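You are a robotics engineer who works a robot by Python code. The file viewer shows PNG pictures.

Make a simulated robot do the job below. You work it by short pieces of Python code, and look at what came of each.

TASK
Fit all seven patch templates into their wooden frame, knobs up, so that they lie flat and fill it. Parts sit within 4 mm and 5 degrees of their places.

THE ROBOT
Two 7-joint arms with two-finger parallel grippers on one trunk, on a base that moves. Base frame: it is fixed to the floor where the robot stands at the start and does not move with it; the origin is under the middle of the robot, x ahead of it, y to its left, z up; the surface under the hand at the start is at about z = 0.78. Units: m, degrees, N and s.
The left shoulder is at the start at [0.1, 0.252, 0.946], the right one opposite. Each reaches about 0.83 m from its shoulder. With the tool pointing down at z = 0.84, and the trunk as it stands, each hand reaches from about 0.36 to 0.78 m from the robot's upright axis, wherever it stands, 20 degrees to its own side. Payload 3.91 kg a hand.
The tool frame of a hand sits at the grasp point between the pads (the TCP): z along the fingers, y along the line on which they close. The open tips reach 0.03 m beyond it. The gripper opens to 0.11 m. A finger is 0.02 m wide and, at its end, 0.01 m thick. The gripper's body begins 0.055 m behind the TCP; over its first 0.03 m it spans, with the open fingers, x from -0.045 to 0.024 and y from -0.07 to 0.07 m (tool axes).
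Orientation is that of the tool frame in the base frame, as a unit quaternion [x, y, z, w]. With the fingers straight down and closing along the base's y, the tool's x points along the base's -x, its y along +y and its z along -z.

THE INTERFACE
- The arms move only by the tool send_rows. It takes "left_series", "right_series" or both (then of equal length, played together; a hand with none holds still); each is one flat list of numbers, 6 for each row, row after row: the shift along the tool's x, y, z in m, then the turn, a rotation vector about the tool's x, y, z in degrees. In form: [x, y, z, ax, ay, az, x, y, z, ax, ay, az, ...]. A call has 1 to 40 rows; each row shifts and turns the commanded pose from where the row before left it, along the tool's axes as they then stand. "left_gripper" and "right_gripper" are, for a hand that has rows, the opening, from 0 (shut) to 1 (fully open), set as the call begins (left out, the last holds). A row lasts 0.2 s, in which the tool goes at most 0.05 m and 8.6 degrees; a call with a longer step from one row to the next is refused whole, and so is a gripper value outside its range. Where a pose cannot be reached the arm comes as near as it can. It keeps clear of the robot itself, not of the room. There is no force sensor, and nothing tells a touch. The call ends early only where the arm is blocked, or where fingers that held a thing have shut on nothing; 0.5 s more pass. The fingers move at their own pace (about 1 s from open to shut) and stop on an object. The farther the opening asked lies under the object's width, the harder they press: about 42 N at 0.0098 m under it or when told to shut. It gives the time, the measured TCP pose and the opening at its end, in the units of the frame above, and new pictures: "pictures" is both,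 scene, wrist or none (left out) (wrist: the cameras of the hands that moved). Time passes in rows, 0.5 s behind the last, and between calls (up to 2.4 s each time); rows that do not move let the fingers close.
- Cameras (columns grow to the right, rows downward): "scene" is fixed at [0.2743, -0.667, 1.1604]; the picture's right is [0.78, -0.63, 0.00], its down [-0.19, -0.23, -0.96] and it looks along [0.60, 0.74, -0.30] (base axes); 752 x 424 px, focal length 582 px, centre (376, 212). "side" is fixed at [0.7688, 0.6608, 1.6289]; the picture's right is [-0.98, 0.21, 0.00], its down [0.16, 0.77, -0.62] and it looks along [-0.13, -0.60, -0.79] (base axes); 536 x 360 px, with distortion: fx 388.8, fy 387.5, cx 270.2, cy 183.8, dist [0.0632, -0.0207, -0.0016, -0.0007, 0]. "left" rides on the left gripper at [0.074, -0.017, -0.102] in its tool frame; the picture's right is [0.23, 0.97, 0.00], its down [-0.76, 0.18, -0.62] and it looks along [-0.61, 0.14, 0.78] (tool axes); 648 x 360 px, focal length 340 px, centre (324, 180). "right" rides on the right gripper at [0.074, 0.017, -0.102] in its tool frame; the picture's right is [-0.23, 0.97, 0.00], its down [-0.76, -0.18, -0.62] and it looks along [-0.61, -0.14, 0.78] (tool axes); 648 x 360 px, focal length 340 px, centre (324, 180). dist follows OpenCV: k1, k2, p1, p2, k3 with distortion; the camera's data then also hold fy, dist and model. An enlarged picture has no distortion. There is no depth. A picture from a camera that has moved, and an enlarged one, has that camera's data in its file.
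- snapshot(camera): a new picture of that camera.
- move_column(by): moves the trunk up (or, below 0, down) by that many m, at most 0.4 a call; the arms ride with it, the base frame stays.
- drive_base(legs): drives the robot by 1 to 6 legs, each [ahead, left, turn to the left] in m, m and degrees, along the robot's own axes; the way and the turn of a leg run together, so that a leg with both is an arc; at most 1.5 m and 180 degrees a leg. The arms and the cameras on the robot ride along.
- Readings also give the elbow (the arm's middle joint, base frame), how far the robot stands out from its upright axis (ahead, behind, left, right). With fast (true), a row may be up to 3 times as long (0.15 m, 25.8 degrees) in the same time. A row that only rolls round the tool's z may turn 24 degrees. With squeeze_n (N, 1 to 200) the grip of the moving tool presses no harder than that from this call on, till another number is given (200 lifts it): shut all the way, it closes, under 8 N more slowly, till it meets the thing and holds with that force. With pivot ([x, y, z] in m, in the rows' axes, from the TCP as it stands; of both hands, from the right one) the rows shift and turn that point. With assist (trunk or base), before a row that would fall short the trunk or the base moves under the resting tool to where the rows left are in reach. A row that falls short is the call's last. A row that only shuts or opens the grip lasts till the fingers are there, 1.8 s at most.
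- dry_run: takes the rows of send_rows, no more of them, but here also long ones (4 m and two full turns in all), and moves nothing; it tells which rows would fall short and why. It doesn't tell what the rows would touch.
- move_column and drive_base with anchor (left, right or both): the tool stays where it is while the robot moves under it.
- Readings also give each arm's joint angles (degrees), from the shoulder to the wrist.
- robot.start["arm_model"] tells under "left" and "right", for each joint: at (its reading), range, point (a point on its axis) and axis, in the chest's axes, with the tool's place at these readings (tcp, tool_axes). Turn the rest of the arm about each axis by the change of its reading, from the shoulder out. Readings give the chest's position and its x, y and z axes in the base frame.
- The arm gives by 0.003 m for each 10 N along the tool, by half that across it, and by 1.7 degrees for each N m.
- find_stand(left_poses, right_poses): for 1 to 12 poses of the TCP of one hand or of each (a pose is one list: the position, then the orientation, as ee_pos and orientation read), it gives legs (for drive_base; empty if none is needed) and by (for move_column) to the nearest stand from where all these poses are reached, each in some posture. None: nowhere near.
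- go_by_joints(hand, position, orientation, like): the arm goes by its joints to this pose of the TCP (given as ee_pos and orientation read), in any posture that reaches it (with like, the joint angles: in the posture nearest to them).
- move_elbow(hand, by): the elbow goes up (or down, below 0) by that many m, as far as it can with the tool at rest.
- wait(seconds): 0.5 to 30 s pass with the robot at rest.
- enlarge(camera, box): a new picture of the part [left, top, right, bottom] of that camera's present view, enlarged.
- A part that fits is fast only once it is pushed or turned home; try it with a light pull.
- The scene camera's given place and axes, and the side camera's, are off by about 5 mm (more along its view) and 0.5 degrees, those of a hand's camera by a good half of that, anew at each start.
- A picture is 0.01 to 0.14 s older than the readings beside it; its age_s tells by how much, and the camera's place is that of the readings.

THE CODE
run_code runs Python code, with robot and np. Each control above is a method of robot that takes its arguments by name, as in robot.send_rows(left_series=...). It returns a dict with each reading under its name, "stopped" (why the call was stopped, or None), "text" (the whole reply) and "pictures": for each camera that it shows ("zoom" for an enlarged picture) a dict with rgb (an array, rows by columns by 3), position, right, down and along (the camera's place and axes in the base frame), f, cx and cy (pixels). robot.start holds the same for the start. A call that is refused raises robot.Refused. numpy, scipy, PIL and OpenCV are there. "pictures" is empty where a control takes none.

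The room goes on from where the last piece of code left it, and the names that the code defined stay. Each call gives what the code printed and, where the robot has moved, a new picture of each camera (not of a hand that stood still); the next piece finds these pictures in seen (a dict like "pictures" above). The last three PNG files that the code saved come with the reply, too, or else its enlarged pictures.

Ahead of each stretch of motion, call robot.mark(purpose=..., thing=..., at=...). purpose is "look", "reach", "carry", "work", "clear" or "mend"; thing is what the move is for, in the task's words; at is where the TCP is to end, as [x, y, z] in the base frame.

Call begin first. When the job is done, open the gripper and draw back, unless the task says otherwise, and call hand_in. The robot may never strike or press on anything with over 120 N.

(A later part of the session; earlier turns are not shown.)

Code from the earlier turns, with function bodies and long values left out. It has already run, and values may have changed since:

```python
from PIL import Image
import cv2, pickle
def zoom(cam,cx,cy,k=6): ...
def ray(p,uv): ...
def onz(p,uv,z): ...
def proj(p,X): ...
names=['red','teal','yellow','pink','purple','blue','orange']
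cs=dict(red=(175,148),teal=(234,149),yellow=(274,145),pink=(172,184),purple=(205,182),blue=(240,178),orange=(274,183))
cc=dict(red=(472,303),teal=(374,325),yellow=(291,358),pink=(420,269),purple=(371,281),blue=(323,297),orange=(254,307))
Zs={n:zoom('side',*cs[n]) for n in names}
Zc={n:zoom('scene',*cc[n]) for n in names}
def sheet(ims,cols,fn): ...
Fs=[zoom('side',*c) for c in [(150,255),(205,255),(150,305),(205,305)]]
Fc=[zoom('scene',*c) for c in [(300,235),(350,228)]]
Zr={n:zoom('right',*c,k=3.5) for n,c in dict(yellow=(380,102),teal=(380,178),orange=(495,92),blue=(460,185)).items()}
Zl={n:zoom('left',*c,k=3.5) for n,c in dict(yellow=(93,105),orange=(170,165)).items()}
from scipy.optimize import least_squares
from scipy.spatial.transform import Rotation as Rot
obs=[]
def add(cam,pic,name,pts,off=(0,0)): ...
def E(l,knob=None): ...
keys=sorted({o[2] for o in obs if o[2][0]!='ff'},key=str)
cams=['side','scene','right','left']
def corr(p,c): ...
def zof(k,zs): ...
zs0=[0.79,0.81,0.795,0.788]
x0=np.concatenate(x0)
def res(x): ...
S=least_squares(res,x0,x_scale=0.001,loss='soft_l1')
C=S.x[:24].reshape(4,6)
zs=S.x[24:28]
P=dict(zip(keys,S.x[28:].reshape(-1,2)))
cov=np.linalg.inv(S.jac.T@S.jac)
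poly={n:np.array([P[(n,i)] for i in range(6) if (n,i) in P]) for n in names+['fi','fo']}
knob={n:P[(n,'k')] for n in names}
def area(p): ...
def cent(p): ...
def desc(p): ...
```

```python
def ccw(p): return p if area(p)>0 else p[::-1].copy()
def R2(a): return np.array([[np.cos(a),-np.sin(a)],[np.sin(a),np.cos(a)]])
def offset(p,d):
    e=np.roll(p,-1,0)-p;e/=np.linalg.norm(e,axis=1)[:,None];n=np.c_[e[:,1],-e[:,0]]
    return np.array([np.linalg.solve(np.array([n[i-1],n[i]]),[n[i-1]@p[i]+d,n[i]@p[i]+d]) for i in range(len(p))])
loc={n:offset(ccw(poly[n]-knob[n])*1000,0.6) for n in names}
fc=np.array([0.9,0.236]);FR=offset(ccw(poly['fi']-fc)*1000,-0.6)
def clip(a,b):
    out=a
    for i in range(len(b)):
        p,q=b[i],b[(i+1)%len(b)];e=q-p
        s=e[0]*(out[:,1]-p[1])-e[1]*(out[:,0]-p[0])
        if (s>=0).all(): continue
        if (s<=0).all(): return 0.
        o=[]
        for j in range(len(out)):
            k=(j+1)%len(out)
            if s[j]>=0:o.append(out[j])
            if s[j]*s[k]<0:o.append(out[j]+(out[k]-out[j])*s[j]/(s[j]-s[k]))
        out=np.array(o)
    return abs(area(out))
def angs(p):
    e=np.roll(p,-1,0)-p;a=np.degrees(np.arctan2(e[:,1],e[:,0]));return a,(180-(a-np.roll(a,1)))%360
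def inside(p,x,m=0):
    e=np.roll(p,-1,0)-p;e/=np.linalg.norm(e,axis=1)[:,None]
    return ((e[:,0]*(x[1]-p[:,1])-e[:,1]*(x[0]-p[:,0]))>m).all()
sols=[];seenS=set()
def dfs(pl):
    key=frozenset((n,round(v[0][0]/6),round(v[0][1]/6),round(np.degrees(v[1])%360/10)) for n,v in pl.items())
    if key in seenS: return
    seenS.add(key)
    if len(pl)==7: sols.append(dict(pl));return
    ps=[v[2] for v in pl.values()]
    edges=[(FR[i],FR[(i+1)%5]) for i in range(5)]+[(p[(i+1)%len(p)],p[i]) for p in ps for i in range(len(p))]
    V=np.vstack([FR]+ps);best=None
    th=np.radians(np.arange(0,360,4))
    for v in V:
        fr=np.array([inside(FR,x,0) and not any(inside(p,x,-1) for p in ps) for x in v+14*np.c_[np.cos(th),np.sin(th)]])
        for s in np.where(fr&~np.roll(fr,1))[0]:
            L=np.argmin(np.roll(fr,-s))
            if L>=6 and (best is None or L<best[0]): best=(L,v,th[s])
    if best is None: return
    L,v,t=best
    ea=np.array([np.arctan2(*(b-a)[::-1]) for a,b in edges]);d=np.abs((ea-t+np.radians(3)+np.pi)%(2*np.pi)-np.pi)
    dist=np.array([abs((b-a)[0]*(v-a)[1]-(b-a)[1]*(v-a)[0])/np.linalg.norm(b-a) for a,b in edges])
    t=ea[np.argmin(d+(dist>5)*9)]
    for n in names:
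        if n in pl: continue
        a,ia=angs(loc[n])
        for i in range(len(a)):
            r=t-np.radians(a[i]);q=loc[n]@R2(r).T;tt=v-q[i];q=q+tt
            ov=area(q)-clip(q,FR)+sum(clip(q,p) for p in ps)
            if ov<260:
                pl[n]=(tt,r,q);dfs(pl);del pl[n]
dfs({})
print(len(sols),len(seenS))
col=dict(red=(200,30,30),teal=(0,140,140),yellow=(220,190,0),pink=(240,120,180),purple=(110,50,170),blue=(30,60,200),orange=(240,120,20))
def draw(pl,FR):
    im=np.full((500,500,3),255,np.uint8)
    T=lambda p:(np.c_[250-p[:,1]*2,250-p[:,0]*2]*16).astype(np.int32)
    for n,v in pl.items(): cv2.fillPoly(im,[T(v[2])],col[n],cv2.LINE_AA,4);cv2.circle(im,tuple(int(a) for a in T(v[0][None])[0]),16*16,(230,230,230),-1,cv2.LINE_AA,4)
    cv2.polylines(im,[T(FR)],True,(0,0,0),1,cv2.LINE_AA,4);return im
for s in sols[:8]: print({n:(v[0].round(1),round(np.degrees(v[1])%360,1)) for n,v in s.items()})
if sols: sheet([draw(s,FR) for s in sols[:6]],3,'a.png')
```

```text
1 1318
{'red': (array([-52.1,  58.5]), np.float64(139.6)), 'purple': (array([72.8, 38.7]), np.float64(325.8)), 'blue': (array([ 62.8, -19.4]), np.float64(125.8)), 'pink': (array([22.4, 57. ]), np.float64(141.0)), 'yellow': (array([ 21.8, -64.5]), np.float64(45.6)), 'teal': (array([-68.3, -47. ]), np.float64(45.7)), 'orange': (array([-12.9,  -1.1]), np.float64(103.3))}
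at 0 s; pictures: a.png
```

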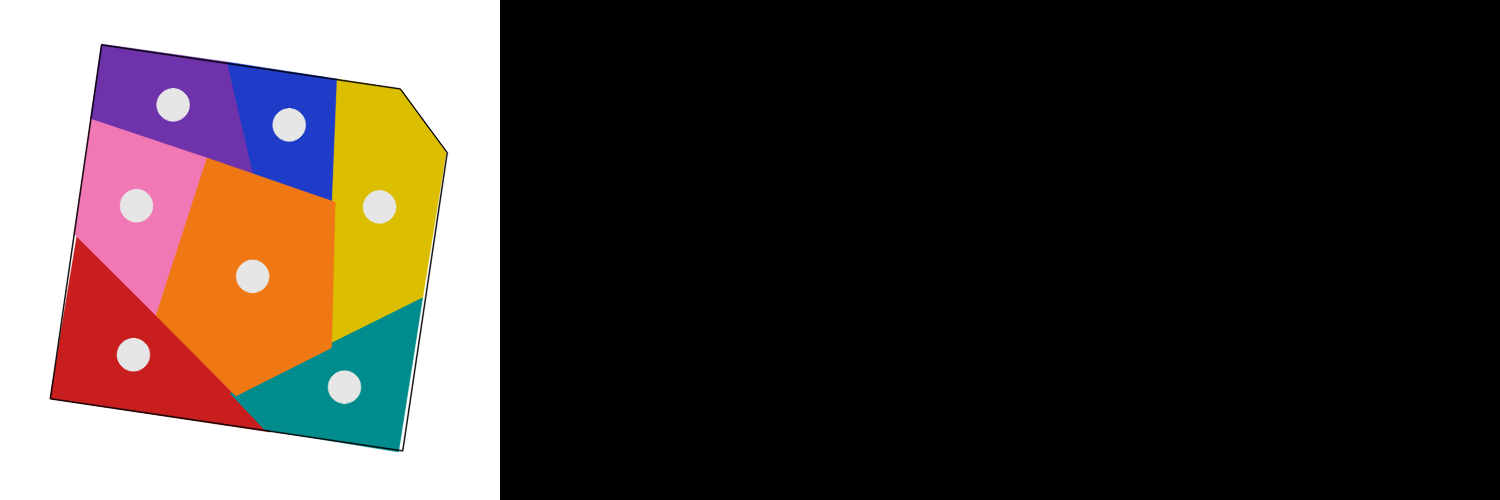

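```python
from scipy.ndimage import map_coordinates, gaussian_filter1d
def camR(p):
    M=np.c_[p['right'],p['down'],p['along']];U,_,Vt=np.linalg.svd(M);return U@Vt
def pj(p,o,R,X):
    c=(np.atleast_2d(X)-o)@R
    return np.c_[p['cx']+p['f']*c[:,0]/c[:,2],p['cy']+p['f']*c[:,1]/c[:,2]],c[:,2]
HUE={}
for n in names:
    u=proj(corr(Zs[n],C[0]),np.c_[knob[n]+0.7*(poly[n]-knob[n]),np.full(len(poly[n]),zs[0])]).astype(int)
    c=np.median(Zs[n]['rgb'][u[:,1],u[:,0]],0);c0=c-c.mean();HUE[n]=(c0/np.linalg.norm(c0),np.linalg.norm(c0)/c.mean());print(n,c,HUE[n][1])
def isc(n,c):
    m=c.mean(-1);c0=c-m[...,None];a=c0@HUE[n][0];b=np.linalg.norm(c0,axis=-1)
    return (a>0.55*HUE[n][1]*(m+4))&(a>0.95*b)
def profiles(p,uv,nn,w):
    ts=np.arange(-w-4,w+4.01,0.25);tt=np.c_[-nn[:,1],nn[:,0]];ss=np.array([-1.5,-.5,.5,1.5])
    Q=uv[:,None,None,:]+ts[None,:,None,None]*nn[:,None,None,:]+ss[None,None,:,None]*tt[:,None,None,:]-0.5
    if 'fl' not in p: p['fl']=p['rgb'].astype(np.float32)
    H,W=p['rgb'].shape[:2]
    ok=((Q[...,0]>=0)&(Q[...,0]<=W-1)&(Q[...,1]>=0)&(Q[...,1]<=H-1)).all((1,2))
    pr=np.stack([map_coordinates(p['fl'][...,k],[Q[...,1],Q[...,0]],order=1,mode='nearest') for k in range(3)],-1).mean(2)
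    return ts,pr,ok
def findedge(ts,pr,w,n=None):
    g=np.linalg.norm(gaussian_filter1d(pr,2.5,axis=0,order=1),axis=1)
    if n is not None:
        m=isc(n,pr);c=[j for j in np.where(m[:-1]&~m[1:])[0] if abs(ts[j])<=w and m[j-7:j].all() and not m[j+1:j+8].any()]
        if not c: return None
        j=min(c,key=lambda j:abs(ts[j]));lo,hi=j-6,j+7
    else: lo,hi=16,len(ts)-16
    j=lo+np.argmax(g[lo:hi])
    if j in(lo,hi-1) or g[j]<1.2: return None
    return ts[j]+0.25*0.5*(g[j-1]-g[j+1])/(g[j-1]-2*g[j]+g[j+1]),pr[max(j-10,0)],pr[min(j+10,len(ts)-1)]
def planes(p,uv,nn):
    N=np.c_[nn,-((uv-[p['cx'],p['cy']])*nn).sum(1)/p['f']];return N/np.linalg.norm(N,axis=1)[:,None]
G=dict(th=0.005,rb=0.0006,kR=0.00825,kH=0.0185,kr=0.0015)
def meas_poly(p,o,R,V,T,t,zt,zb,n,w=4,mode='sil',inward=False,step=6,end=0.004):
    # rows: edge, s, level(0 top,1 bottom), N(3), weight px/m, u, v
    out=[];ol=T.T@(o-t)
    for i in range(len(V)):
        a,b=V[i],V[(i+1)%len(V)];L=np.linalg.norm(b-a);e=(b-a)/L;no=np.array([e[1],-e[0]])*(-1 if inward else 1)
        vis=(ol[:2]-a)@no>0
        levs=[int(vis)] if mode=='sil' else ([0,1] if vis and mode=='both' else [0])
        for lev in levs:
            z=zb if lev else zt
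            W3=lambda s,d=0:np.c_[a+np.outer(s,b-a)+no*d,np.full(len(s),z)]@T.T+t
            ue,dd=pj(p,o,R,W3(np.array([0,1.])))
            if dd.min()<0.01: continue
            k=int(np.clip(np.linalg.norm(ue[1]-ue[0])/step,3,L/0.002))
            s=np.linspace(end/L,1-end/L,k);uv,dep=pj(p,o,R,W3(s));tt=(ue[1]-ue[0])/np.linalg.norm(ue[1]-ue[0]);nn=np.array([tt[1],-tt[0]])
            if (pj(p,o,R,W3(s[:1],0.001))[0][0]-uv[0])@nn<0: nn=-nn
            nn=np.tile(nn,(k,1));ts,pr,ok=profiles(p,uv,nn,w)
            for j in np.where(ok)[0]:
                f=findedge(ts,pr[j],w,n)
                if f is None: continue
                if n is not None:
                    c=f[2]
                    if c[1]>1.18*c[0]+3 and c[1]>=0.97*c[2] and not isc('teal',c): continue
                u=uv[j]+f[0]*nn[j];out.append([i,s[j],lev,*planes(p,u[None],nn[j:j+1])[0],p['f']/dep[j],*u])
    return np.array(out).reshape(-1,9)
def meas_knob(p,o,R,T,t,w=4,n=None):
    ol=T.T@(o-t);c=np.array([0,0,G['kH']-G['kr']]);out=[]
    for a in np.radians(np.arange(0,360,10)):
        rad=np.array([np.cos(a),np.sin(a),0]);X=c+(G['kR']-G['kr'])*rad;tg=np.array([-rad[1],rad[0],0])
        N=np.cross(X-ol,tg);N/=np.linalg.norm(N)
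        if N@rad<0:N=-N
        if N[2]<-0.03: continue
        uv,dep=pj(p,o,R,T@(X+G['kr']*N)+t);Nc=R.T@T@N;nn=(Nc[:2]/np.linalg.norm(Nc[:2]))[None]
        if dep[0]<0.01: continue
        ts,pr,ok=profiles(p,uv,nn,w)
        if not ok[0]: continue
        f=findedge(ts,pr[0],w)
        if f is None or np.linalg.norm(f[1]-f[2])<35 or f[1].std()>0.22*f[1].mean() or f[1].mean()<60: continue
        c2=f[2]
        if c2[1]>1.18*c2[0]+3 and c2[1]>=0.97*c2[2] and not isc('teal',c2): continue
        u=uv[0]+f[0]*nn[0];out.append([-1,a,0,*planes(p,u[None],nn)[0],p['f']/dep[0],*u])
    return np.array(out).reshape(-1,9)
def res_poly(M,o,R,V,T,t,zt,zb,rb=0):
    N=M[:,3:6]@R.T@T;ol=T.T@(o-t);Vi=offset(V,-rb) if rb else V;i=M[:,0].astype(int)
    X=np.c_[Vi[i]+(Vi[(i+1)%len(V)]-Vi[i])*M[:,1:2],np.where(M[:,2]>0,zb+rb,zt-rb)]
    return (((ol-X)*N).sum(1)-rb)
def res_knob(M,o,R,T,t,g):
    N=M[:,3:6]@R.T@T;ol=T.T@(o-t)
    return (N@ol-N[:,2]*(g['kH']-g['kr'])-(g['kR']-g['kr'])*np.linalg.norm(N[:,:2],axis=1)-g['kr'])
def sig(M): return np.hypot(0.35/M[:,6],0.00006)
def campose(p,c): return p['position']+c[:3],Rot.from_rotvec(c[3:]).as_matrix()@camR(p)
SH={n:ccw(poly[n]-knob[n]) for n in names};KN={n:knob[n].copy() for n in names}
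FI=ccw(poly['fi']);FO=ccw(poly['fo']);ZT,ZF,ZFL=zs[0],zs[2],zs[3];CC=C.copy();I3=np.eye(3);O3=np.zeros(3)
views=[(0,Zs[n],[n]) for n in names]+[(1,Zc[n],[n]) for n in names]+[(2,Zr['yellow'],['yellow']),(2,Zr['teal'],['teal']),(2,Zr['orange'],['orange']),(2,Zr['blue'],['blue','purple']),(3,Zl['yellow'],['yellow']),(3,Zl['orange'],['orange','blue'])]
fviews=[(0,p) for p in Fs]+[(1,p) for p in Fc]
def overlay(p,Ms):
    im=np.ascontiguousarray(p['rgb'].copy())
    for M in Ms:
        for r in M: cv2.circle(im,(int((r[7]-.5)*16),int((r[8]-.5)*16)),16,(0,255,0) if r[2]==0 else (255,255,255),-1,cv2.LINE_AA,4)
    return im
gk=list(G)
def pack(): return np.concatenate([CC.ravel(),[ZT,ZF,ZFL],[G[k] for k in gk],FI.ravel(),FO.ravel()]+[np.r_[KN[n],SH[n].ravel()] for n in names])
def unpack(x):
    cc=x[:24].reshape(4,6);g=dict(zip(gk,x[27:32]));i=52;kn={};sh={}
    for n in names:
        m=SH[n].size;kn[n]=x[i:i+2];sh[n]=x[i+2:i+2+m].reshape(-1,2);i+=2+m
    return cc,x[24],x[25],x[26],g,x[32:42].reshape(5,2),x[42:52].reshape(5,2),kn,sh
for it in range(2):
    MM=[];MF=[]
    for ci,p,ns in views:
        o,R=campose(p,CC[ci])
        for n in ns:
            t=np.r_[KN[n],ZT];MM.append((ci,p,n,meas_poly(p,o,R,SH[n],I3,t,0,-G['th'],n),meas_knob(p,o,R,I3,t,3)))
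    for ci,p in fviews:
        o,R=campose(p,CC[ci]);MF.append((ci,p,meas_poly(p,o,R,FI,I3,O3,ZF,ZFL,None,2.5,'both' if ci else 'top',True,10),meas_poly(p,o,R,FO,I3,O3,ZF,ZFL,None,2.5,'top',False,14)))
    def res(x):
        cc,zt,zf,zfl,g,fi,fo,kn,sh=unpack(x);r=[]
        for ci,p,n,M,K in MM:
            o,R=campose(p,cc[ci]);t=np.r_[kn[n],zt]
            r+=[res_poly(M,o,R,sh[n],I3,t,0,-g['th'],g['rb'])/sig(M),res_knob(K,o,R,I3,t,g)/sig(K)]
        for ci,p,A,B in MF:
            o,R=campose(p,cc[ci]);r+=[res_poly(A,o,R,fi,I3,O3,zf,zfl)/sig(A),res_poly(B,o,R,fo,I3,O3,zf,zfl)/sig(B)/2]
        for i in range(4):
            s=1 if i<2 else .55
            r+=[cc[i,:3]/(0.004*s),cc[i,3:]/np.radians(0.35*s)]
        return np.concatenate(r)
    S=least_squares(res,pack(),x_scale=0.001,loss='soft_l1',f_scale=1.5,max_nfev=15)
    CC,ZT,ZF,ZFL,G,FI,FO,KN,SH=unpack(S.x)
    print(len(S.fun),np.median(abs(S.fun)),np.sqrt(np.mean(S.fun**2)),ZT,ZF,ZFL,G)
print(CC[:,:3]*1000,np.degrees(CC[:,3:]))
for n in names: print(n,*desc(SH[n]),KN[n],cent(SH[n])*1000)
print(desc(FI),desc(FO))
sheet([overlay(m[1],m[3:]) for m in MM[:7]],3,'a.png');sheet([overlay(m[1],m[3:]) for m in MM[7:11]],2,'b.png');sheet([overlay(m[1],m[2:]) for m in MF],2,'c.png')
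```

```text
red [126.  30.  32.] 1.2379797792802376
teal [ 19.   90.5 104. ] 0.907729062288992
yellow [117.  94.  27.] 0.8335227993546392
pink [150.5  83.5 120.5] 0.40165528107403714
purple [ 69.   40.5 115.5] 0.7138627319029899
blue [ 31.5  59.5 142. ] 1.0460267356520438
orange [163.  81.  27.] 1.0720684471152826
2682 0.3029728458702151 1.5590139591737282 0.7931727626201587 0.7965606837812053 0.7910276704669758 {'th': np.float64(0.006359885529780542), 'rb': np.float64(0.0009477993417640633), 'kR': np.float64(0.008296010097038009), 'kH': np.float64(0.017993018751775575), 'kr': np.float64(0.0017691460424088922)}
2701 0.14315714871099564 3.332128123620413 1.0128872312615613 1.0142233246359893 1.0118287453460242 {'th': np.float64(0.002943538002123071), 'rb': np.float64(0.0005934475753914003), 'kR': np.float64(0.0035939836646516), 'kH': np.float64(0.007685368155096408), 'kr': np.float64(0.000800412515095782)}
[[-233.8856 -373.7962 -258.2004]
 [  47.1641  383.8705   10.5605]
 [ -17.0846   89.4472   -2.9676]
 [  19.5622  -89.6921    3.634 ]] [[-0.0063  0.2487  0.1016]
 [ 0.2144  0.139  -0.6361]
 [-0.3408  0.1148 -0.0718]
 [ 0.119   0.0938  0.1326]]
red [34.  46.4 57.7] [53.6 90.2 36.2] [ 0.5782 -0.0717] [-0.0913 -0.0593]
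teal [10.2 28.5 32.6 45.3] [ 72.8 142.9  90.2  54.1] [ 0.5092 -0.0535] [-0.0063 -0.0539]
yellow [22.4 31.2 16.7 13.2 56.4] [ 61.2 125.8 134.7 135.   83.3] [ 0.4544 -0.0527] [ 0.0719 -0.1301]
pink [24.7 34.9 25.8 24.3] [127.1  62.2  91.2  79.4] [ 0.5877 -0.0126] [ 0.0319 -0.0035]
purple [27.  15.5 36.7 23.7] [112.9  89.8 100.1  57.1] [ 0.5492 -0.0059] [-0.1742 -0.0951]
blue [17.6 25.7 23.2 24.1] [122.7  72.2  97.3  67.7] [ 0.5083 -0.0053] [ 0.0121 -0.1134]
orange [23.9 22.4 30.5 28.5 34.8] [117.2 107.5 119.1 107.1  89.1] [0.4695 0.0104] [-0.0312 -0.0802]
(array([17. , 65.1, 77.1, 77.1, 65.1]), array([134.9, 135.2,  89.9,  90.1,  90. ])) (array([22.5, 74.3, 90.2, 90.2, 74.4]), array([134.8, 135.2,  90. ,  90.1,  90. ]))
at 0 s; pictures: a.png, b.png, c.png
```

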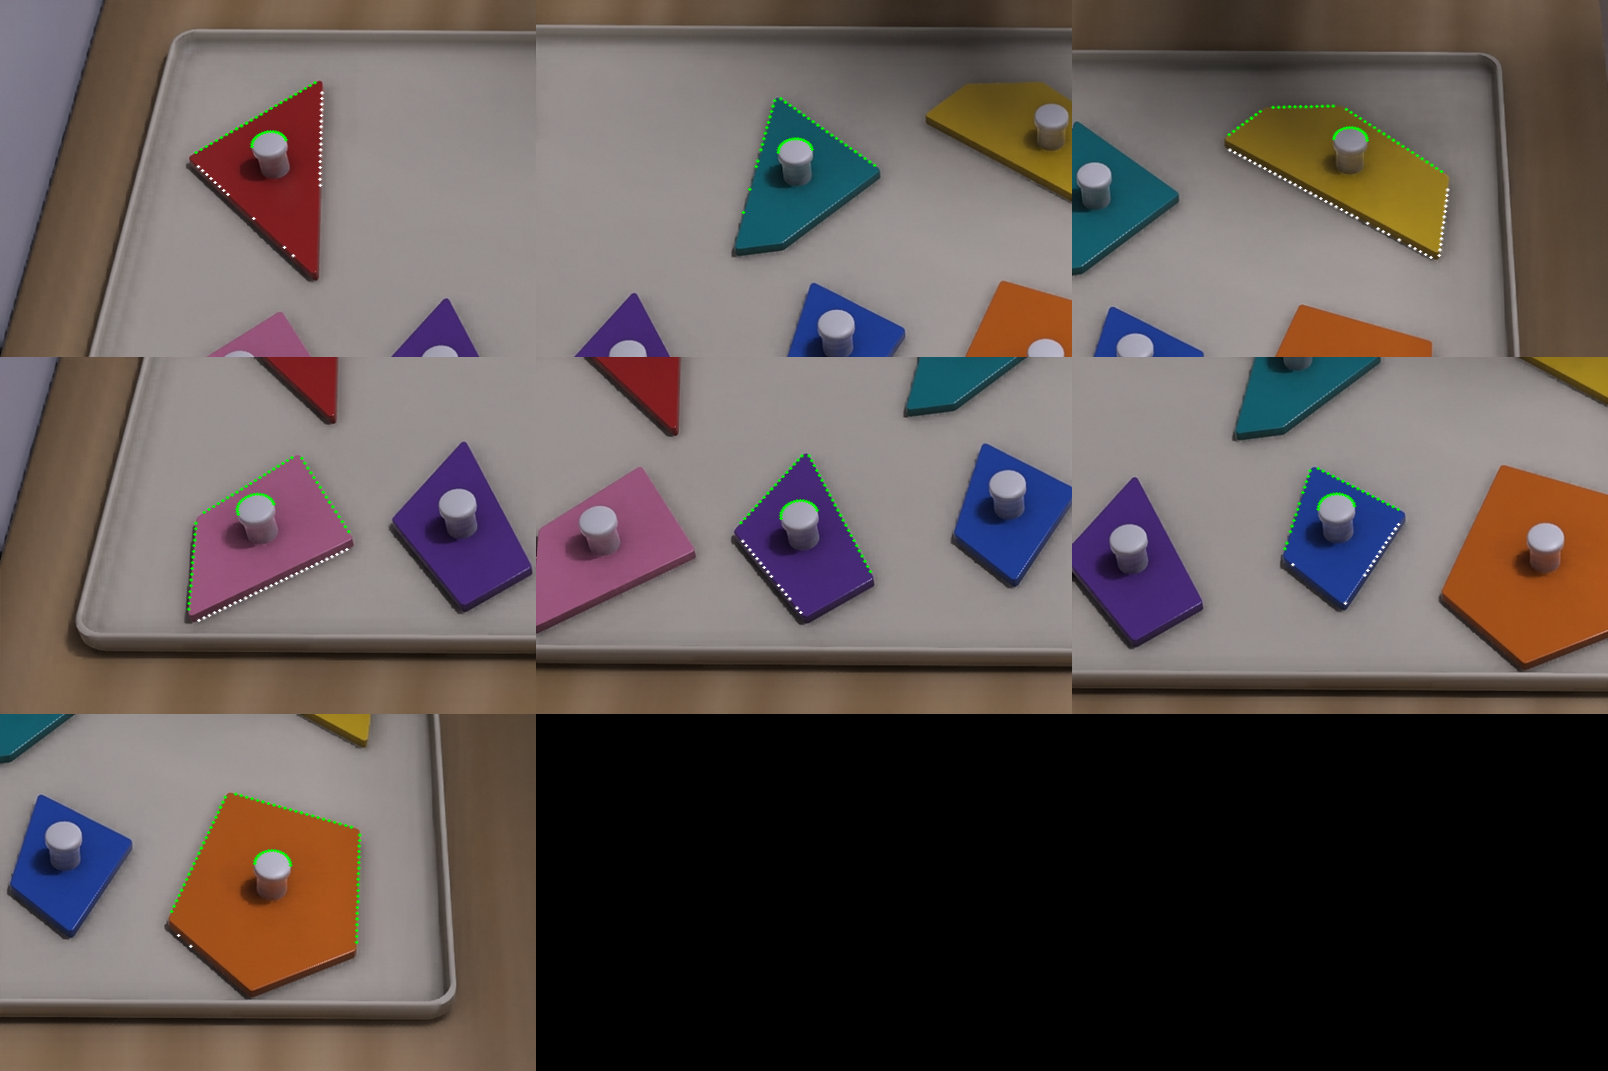

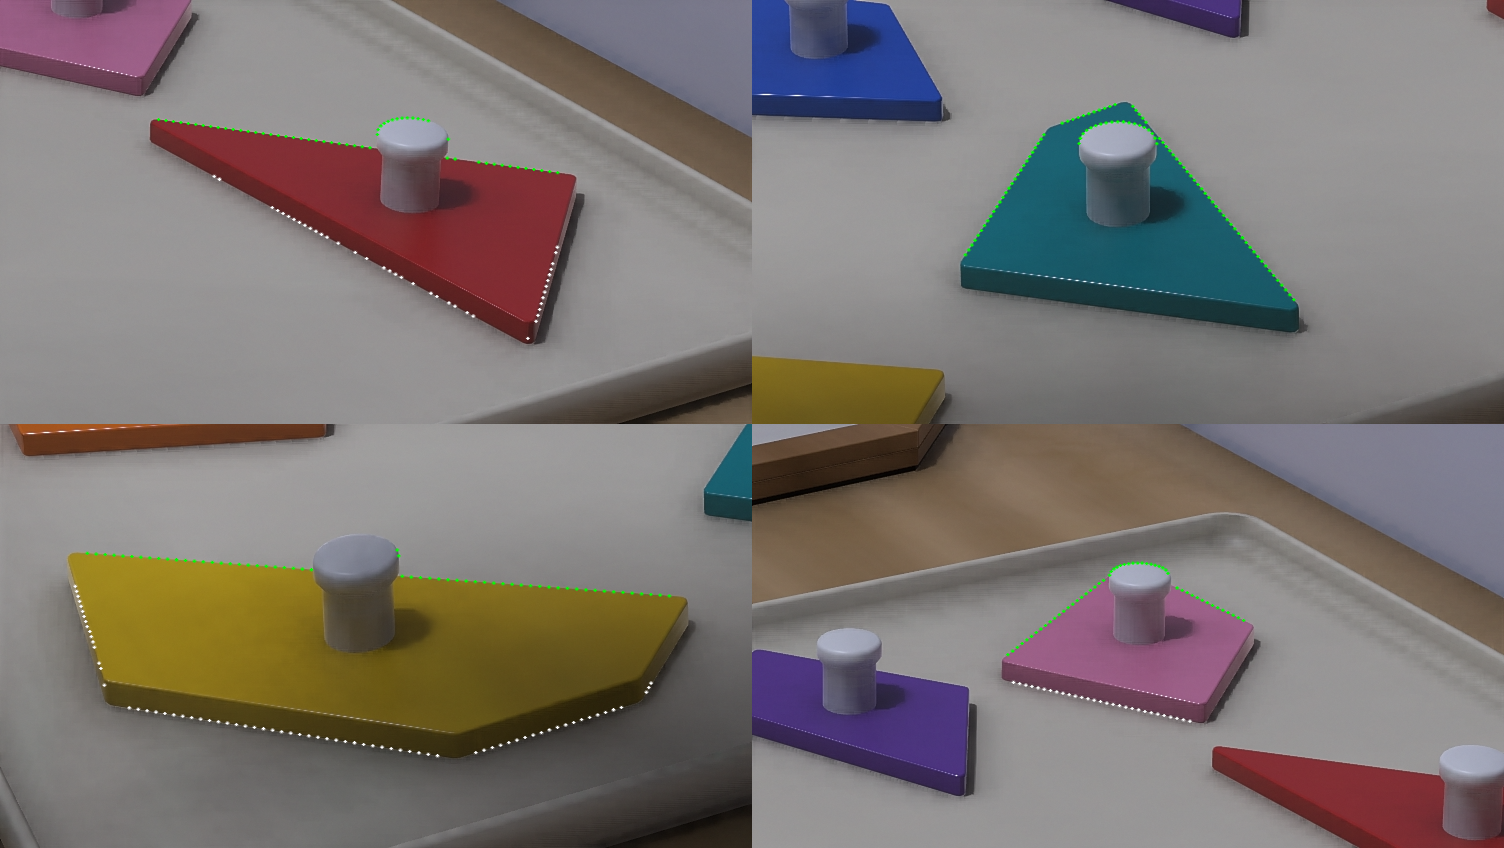

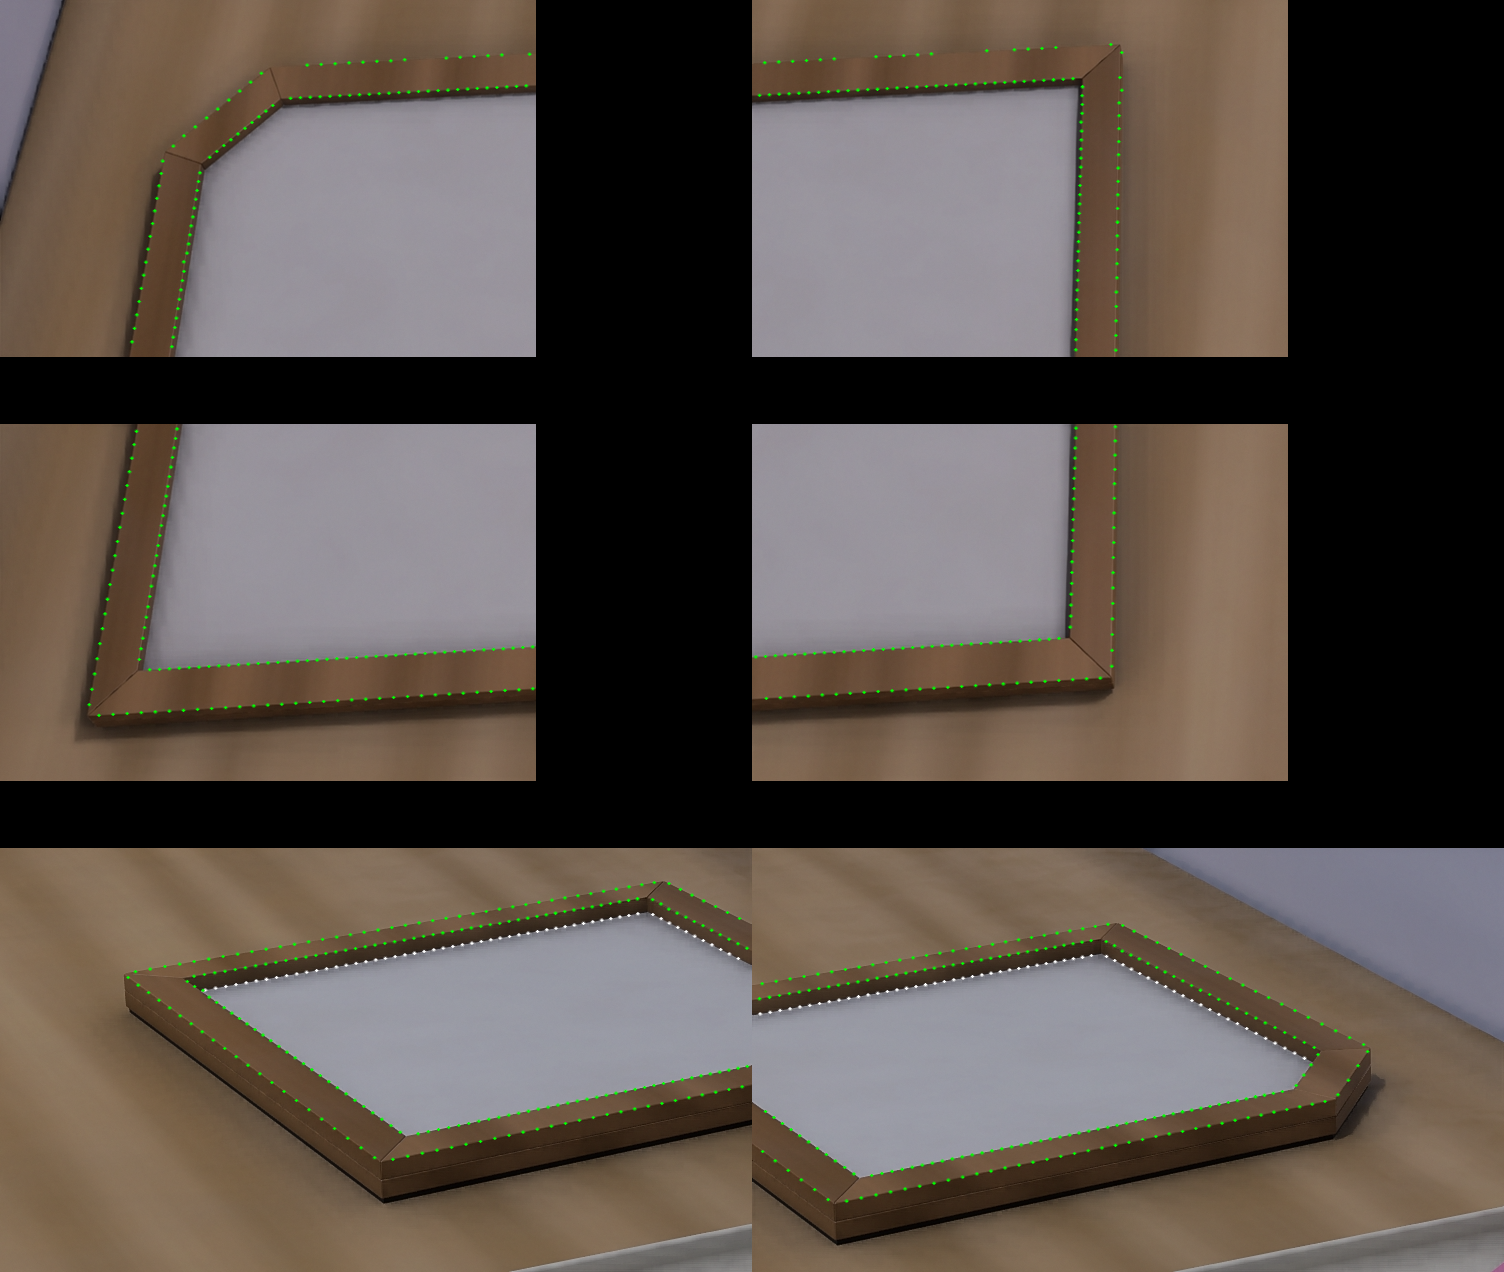

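```python
def isc(n,c):
    m=c.mean(-1);c0=c-m[...,None];a=c0@HUE[n][0];b=np.linalg.norm(c0,axis=-1)
    return (a>max(0.3*HUE[n][1],0.2)*(m+4))&(a>0.9*b)
def res_poly(M,o,R,V,T,t,zt,zb,rb=0):
    N=M[:,3:6]@R.T@T;ol=T.T@(o-t);i=M[:,0].astype(int);Vi=offset(V,-rb) if rb else V;j=(i+1)%len(V);bot=M[:,2]>0
    X=np.where(bot[:,None],np.c_[V[i]+(V[j]-V[i])*M[:,1:2],np.full(len(M),zb)],np.c_[Vi[i]+(Vi[j]-Vi[i])*M[:,1:2],np.full(len(M),zt-rb)])
    dep=(X-ol)@(T.T@R[:,2])
    return (((ol-X)*N).sum(1)-rb*~bot)/dep
def res_knob(M,o,R,T,t,g):
    N=M[:,3:6]@R.T@T;ol=T.T@(o-t);dep=(np.array([0,0,g['kH']])-ol)@(T.T@R[:,2])
    return (N@ol-N[:,2]*(g['kH']-g['kr'])-(g['kR']-g['kr'])*np.linalg.norm(N[:,:2],axis=1)-g['kr'])/dep
def sig(M,p): return np.hypot(0.4,0.00008*M[:,6])/p['f']
def rob(r,c=1.5): return np.sign(r)*c*np.sqrt(np.log1p((r/c)**2))
SH={n:ccw(poly[n]-knob[n]) for n in names};KN={n:knob[n].copy() for n in names}
FI=ccw(poly['fi']);FO=ccw(poly['fo']);ZT,ZF,ZFL=zs[0],zs[2],zs[3];CC=C.copy()
G=dict(th=0.006,rb=0.0006,kR=0.00825,kH=0.0185,kr=0.0015)
for it in range(2):
    MM=[];MF=[]
    for ci,p,ns in views:
        o,R=campose(p,CC[ci])
        for n in ns:
            t=np.r_[KN[n],ZT];MM.append((ci,p,n,meas_poly(p,o,R,SH[n],I3,t,0,-G['th'],n,5),meas_knob(p,o,R,I3,t,3)))
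    for ci,p in fviews:
        o,R=campose(p,CC[ci]);MF.append((ci,p,meas_poly(p,o,R,FI,I3,O3,ZF,ZFL,None,2.5,'both' if ci else 'top',True,10),meas_poly(p,o,R,FO,I3,O3,ZF,ZFL,None,2.5,'top',False,14)))
    def res(x):
        cc,zt,zf,zfl,g,fi,fo,kn,sh=unpack(x);r=[]
        for ci,p,n,M,K in MM:
            o,R=campose(p,cc[ci]);t=np.r_[kn[n],zt]
            r+=[res_poly(M,o,R,sh[n],I3,t,0,-g['th'],g['rb'])/sig(M,p)/(1+M[:,2]),res_knob(K,o,R,I3,t,g)/sig(K,p)]
        for ci,p,A,B in MF:
            o,R=campose(p,cc[ci]);r+=[res_poly(A,o,R,fi,I3,O3,zf,zfl)/sig(A,p),res_poly(B,o,R,fo,I3,O3,zf,zfl)/sig(B,p)/2]
        r=[rob(np.concatenate(r))*0.5]
        for i in range(4):
            s=1 if i<2 else .55
            r+=[cc[i,:3]/(0.004*s),cc[i,3:]/np.radians(0.35*s)]
        return np.concatenate(r)
    S=least_squares(res,pack(),x_scale=0.001,max_nfev=20)
    CC,ZT,ZF,ZFL,G,FI,FO,KN,SH=unpack(S.x)
    print(len(S.fun),np.median(abs(S.fun)),np.sqrt(np.mean(S.fun**2)),ZT,ZF,ZFL,G)
print(CC[:,:3]*1000,np.degrees(CC[:,3:]))
for n in names: print(n,*desc(SH[n]),KN[n],cent(SH[n])*1000)
print(desc(FI),desc(FO),FI)
sheet([overlay(m[1],m[3:]) for m in MM[:7]],3,'a.png');sheet([overlay(m[1],m[3:]) for m in MM[7:13]],2,'b.png')
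# table edge, feet
ps=robot.start['pictures']['side']
def und(uv):
    K=np.array([[ps['f'],0,ps['cx']],[0,ps['fy'],ps['cy']],[0,0,1]]);return cv2.undistortPoints(np.array(uv,float).reshape(-1,1,2),K,ps['dist'],P=K).reshape(-1,2)
print(onz(ps,und([(316,100),(340,358),(160,90),(80,358)]),0.78));print(onz(ps,und([(391,283),(399,301),(373,237)]),0.02),onz(ps,und([(397,243),(373,190)]),0.35))
```

```text
3126 0.08190569603653275 0.17950339399669754 0.7896227950390222 0.793376882269685 0.7877928938843687 {'th': np.float64(0.005705619033616594), 'rb': np.float64(0.0007052805643625619), 'kR': np.float64(0.00839495979866477), 'kH': np.float64(0.01841265831009627), 'kr': np.float64(0.001767251054281575)}
3189 0.08096445972079558 0.1826109331635878 0.7896546206143709 0.7934054927168281 0.7878176487733064 {'th': np.float64(0.005707095147323574), 'rb': np.float64(0.0007084756718739156), 'kR': np.float64(0.008402905574245192), 'kH': np.float64(0.018404061282962392), 'kr': np.float64(0.0017532429301585647)}
[[ 3.2755 -1.66   -2.4   ]
 [ 0.6575 -1.8511 -2.1166]
 [ 0.8848  1.2858  0.1799]
 [-2.0537 -0.2326  1.1885]] [[ 0.1163  0.2667  0.1689]
 [ 0.2041  0.0771 -0.6045]
 [-0.1837  0.1055  0.0212]
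 [ 0.063   0.0442  0.133 ]]
red [ 81.1 108.3 135.4] [53.1 90.  36.8] [ 0.8738 -0.1755] [0.1945 0.2178]
teal [ 23.7  66.8  76.1 105.7] [ 72.7 143.2  89.9  54.2] [ 0.7127 -0.1335] [0.037  0.0222]
yellow [ 52.5  73.3  39.   30.9 132.2] [ 61.3 125.6 134.8 135.3  83. ] [ 0.5848 -0.1318] [ 0.0432 -0.1266]
pink [57.2 81.3 60.3 56.9] [126.8  62.8  91.   79.4] [ 0.8959 -0.0377] [ 0.0757 -0.1298]
purple [62.8 36.8 85.7 56.5] [112.3  90.1 100.3  57.3] [ 0.806  -0.0225] [0.0158 0.0725]
blue [41.  60.6 54.6 56.8] [122.7  72.7  96.8  67.9] [ 0.7105 -0.0212] [-0.0107  0.0094]
orange [55.6 52.9 71.3 66.6 81.7] [117.3 107.3 119.  107.3  89. ] [0.6198 0.0153] [ 0.0558 -0.0475]
(array([ 39.7, 151.8, 180.1, 179.8, 151.9]), array([134.9, 135.2,  89.8,  90.1,  89.9])) (array([ 52.6, 173.3, 210.6, 210.5, 173.7]), array([134.9, 135.2,  89.9,  90.1,  89.9])) [[0.949  0.1378]
 [0.9808 0.1616]
 [1.003  0.3117]
 [0.8247 0.3375]
 [0.7986 0.1596]]
[[ 0.4062 -0.3075  0.78  ]
 [ 0.585   0.4807  0.78  ]
 [ 0.9101 -0.4657  0.78  ]
 [ 1.0984  0.3678  0.78  ]]
[[ 0.1057  0.0733  0.02  ]
 [ 0.1052  0.1552  0.02  ]
 [ 0.0963 -0.1596  0.02  ]] [[ 0.1572  0.0509  0.35  ]
 [ 0.152  -0.2016  0.35  ]]
at 0 s; pictures: a.png, b.png
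```

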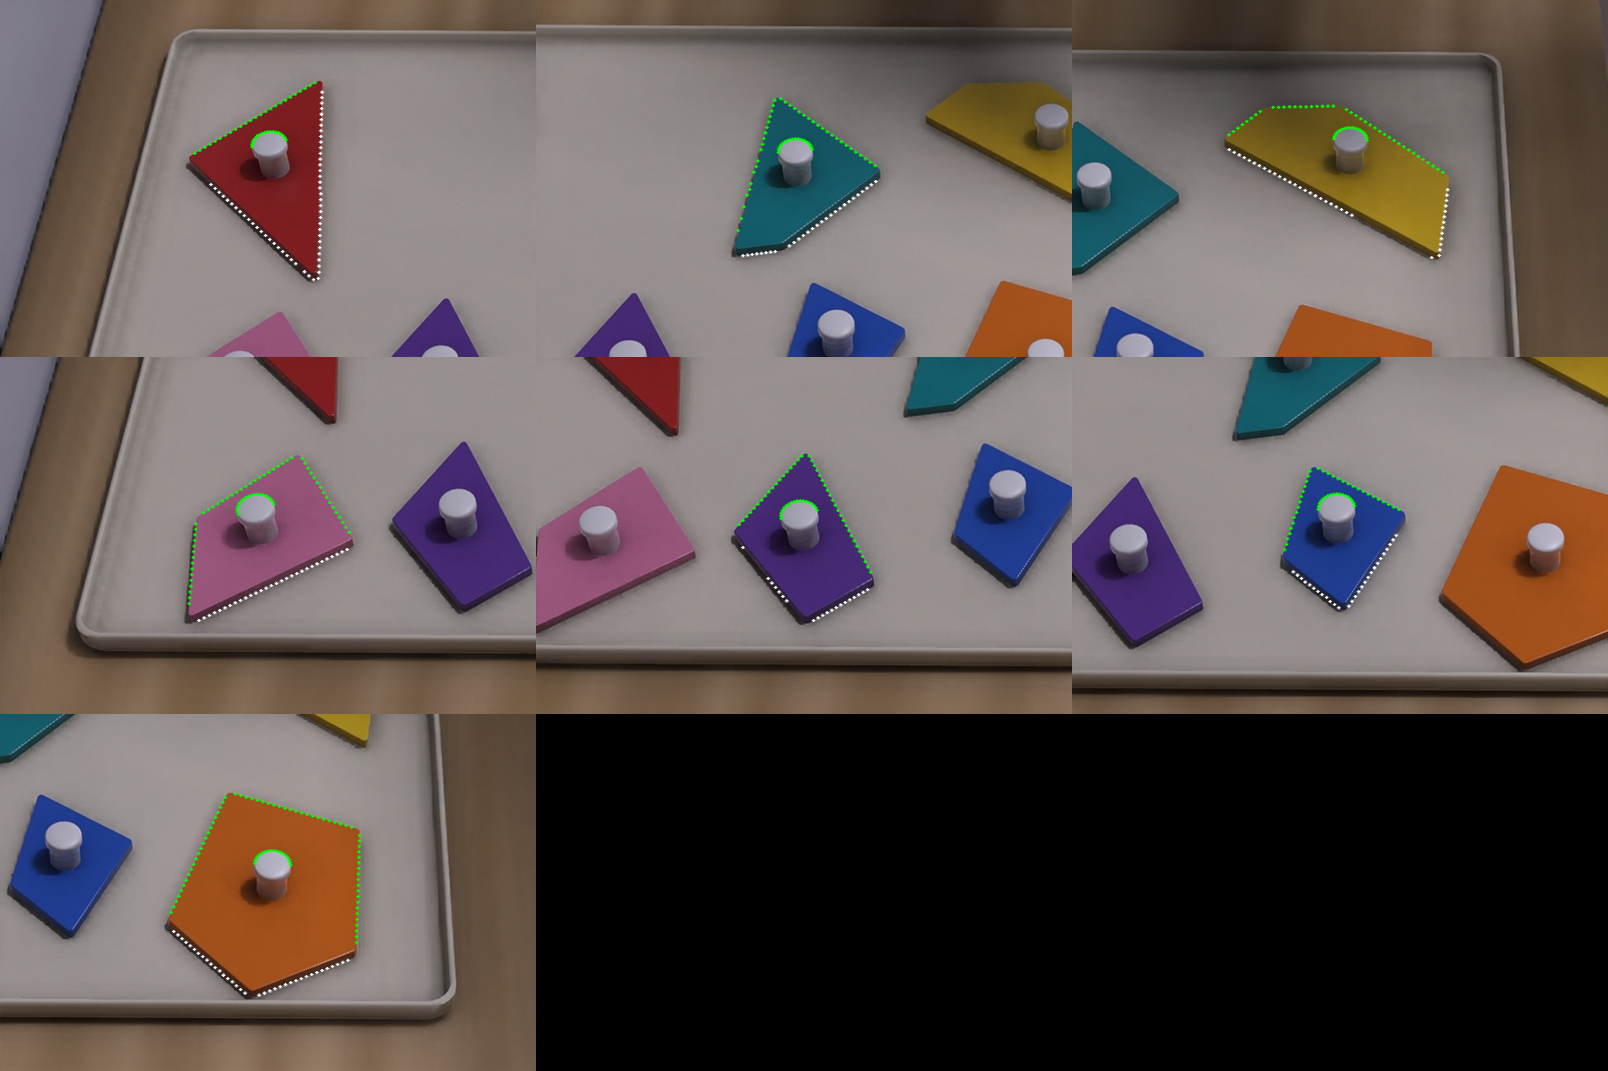

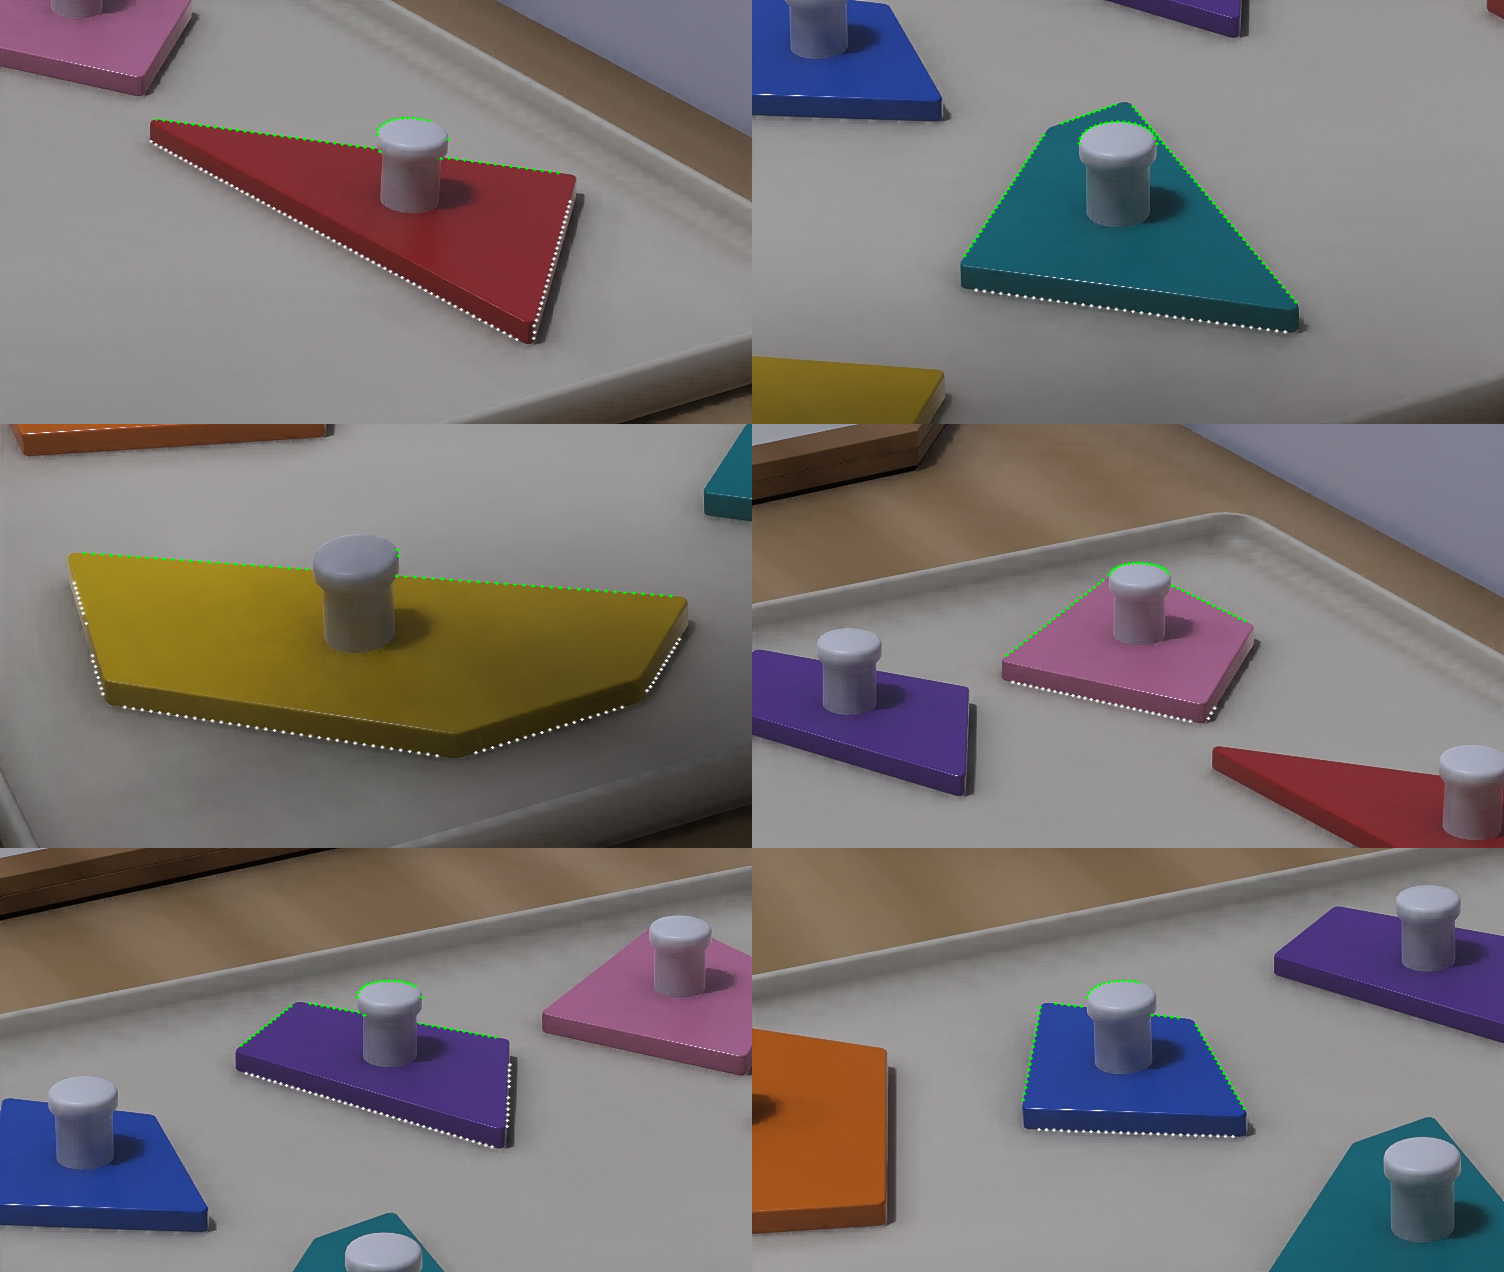

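```python
def Rtool(yaw): return Rot.from_euler('z',yaw,degrees=True)*Rot.from_quat([0,1,0,0])
sol=sols[0]
TG={n:(fc+sol[n][0]/1000,(np.degrees(sol[n][1])+180)%360-180) for n in names}
poses=[[*KN[n],0.825,*Rtool(-TG[n][1]/2).as_quat()] for n in ['red','pink','yellow','orange']]+[[*TG[n][0],z,*Rtool(TG[n][1]/2).as_quat()] for n in ['purple','blue','pink','red'] for z in (0.825,0.88)]
poses=[[float(a) for a in p] for p in poses]
print(robot.find_stand(left_poses=poses)['text'])
print(robot.find_stand(right_poses=poses)['text'])
a=robot.enlarge(camera='side',box=[290,130,536,360])['pictures']['zoom']
b=robot.enlarge(camera='side',box=[280,0,536,190])['pictures']['zoom']
c=robot.enlarge(camera='left',box=[130,0,520,200])['pictures']['zoom']
sheet([a['rgb'],b['rgb'],c['rgb']],2,'a.png')
```

```text
legs: [[0.3, 0.225, 0.0], [0.0, 0.0, -60.0]]
by: 0.0
legs: [[0.3, 0.45, 0.0], [0.0, 0.0, 15.0]]
by: 0.0
at 0 s; pictures: scene, side, a.png
```

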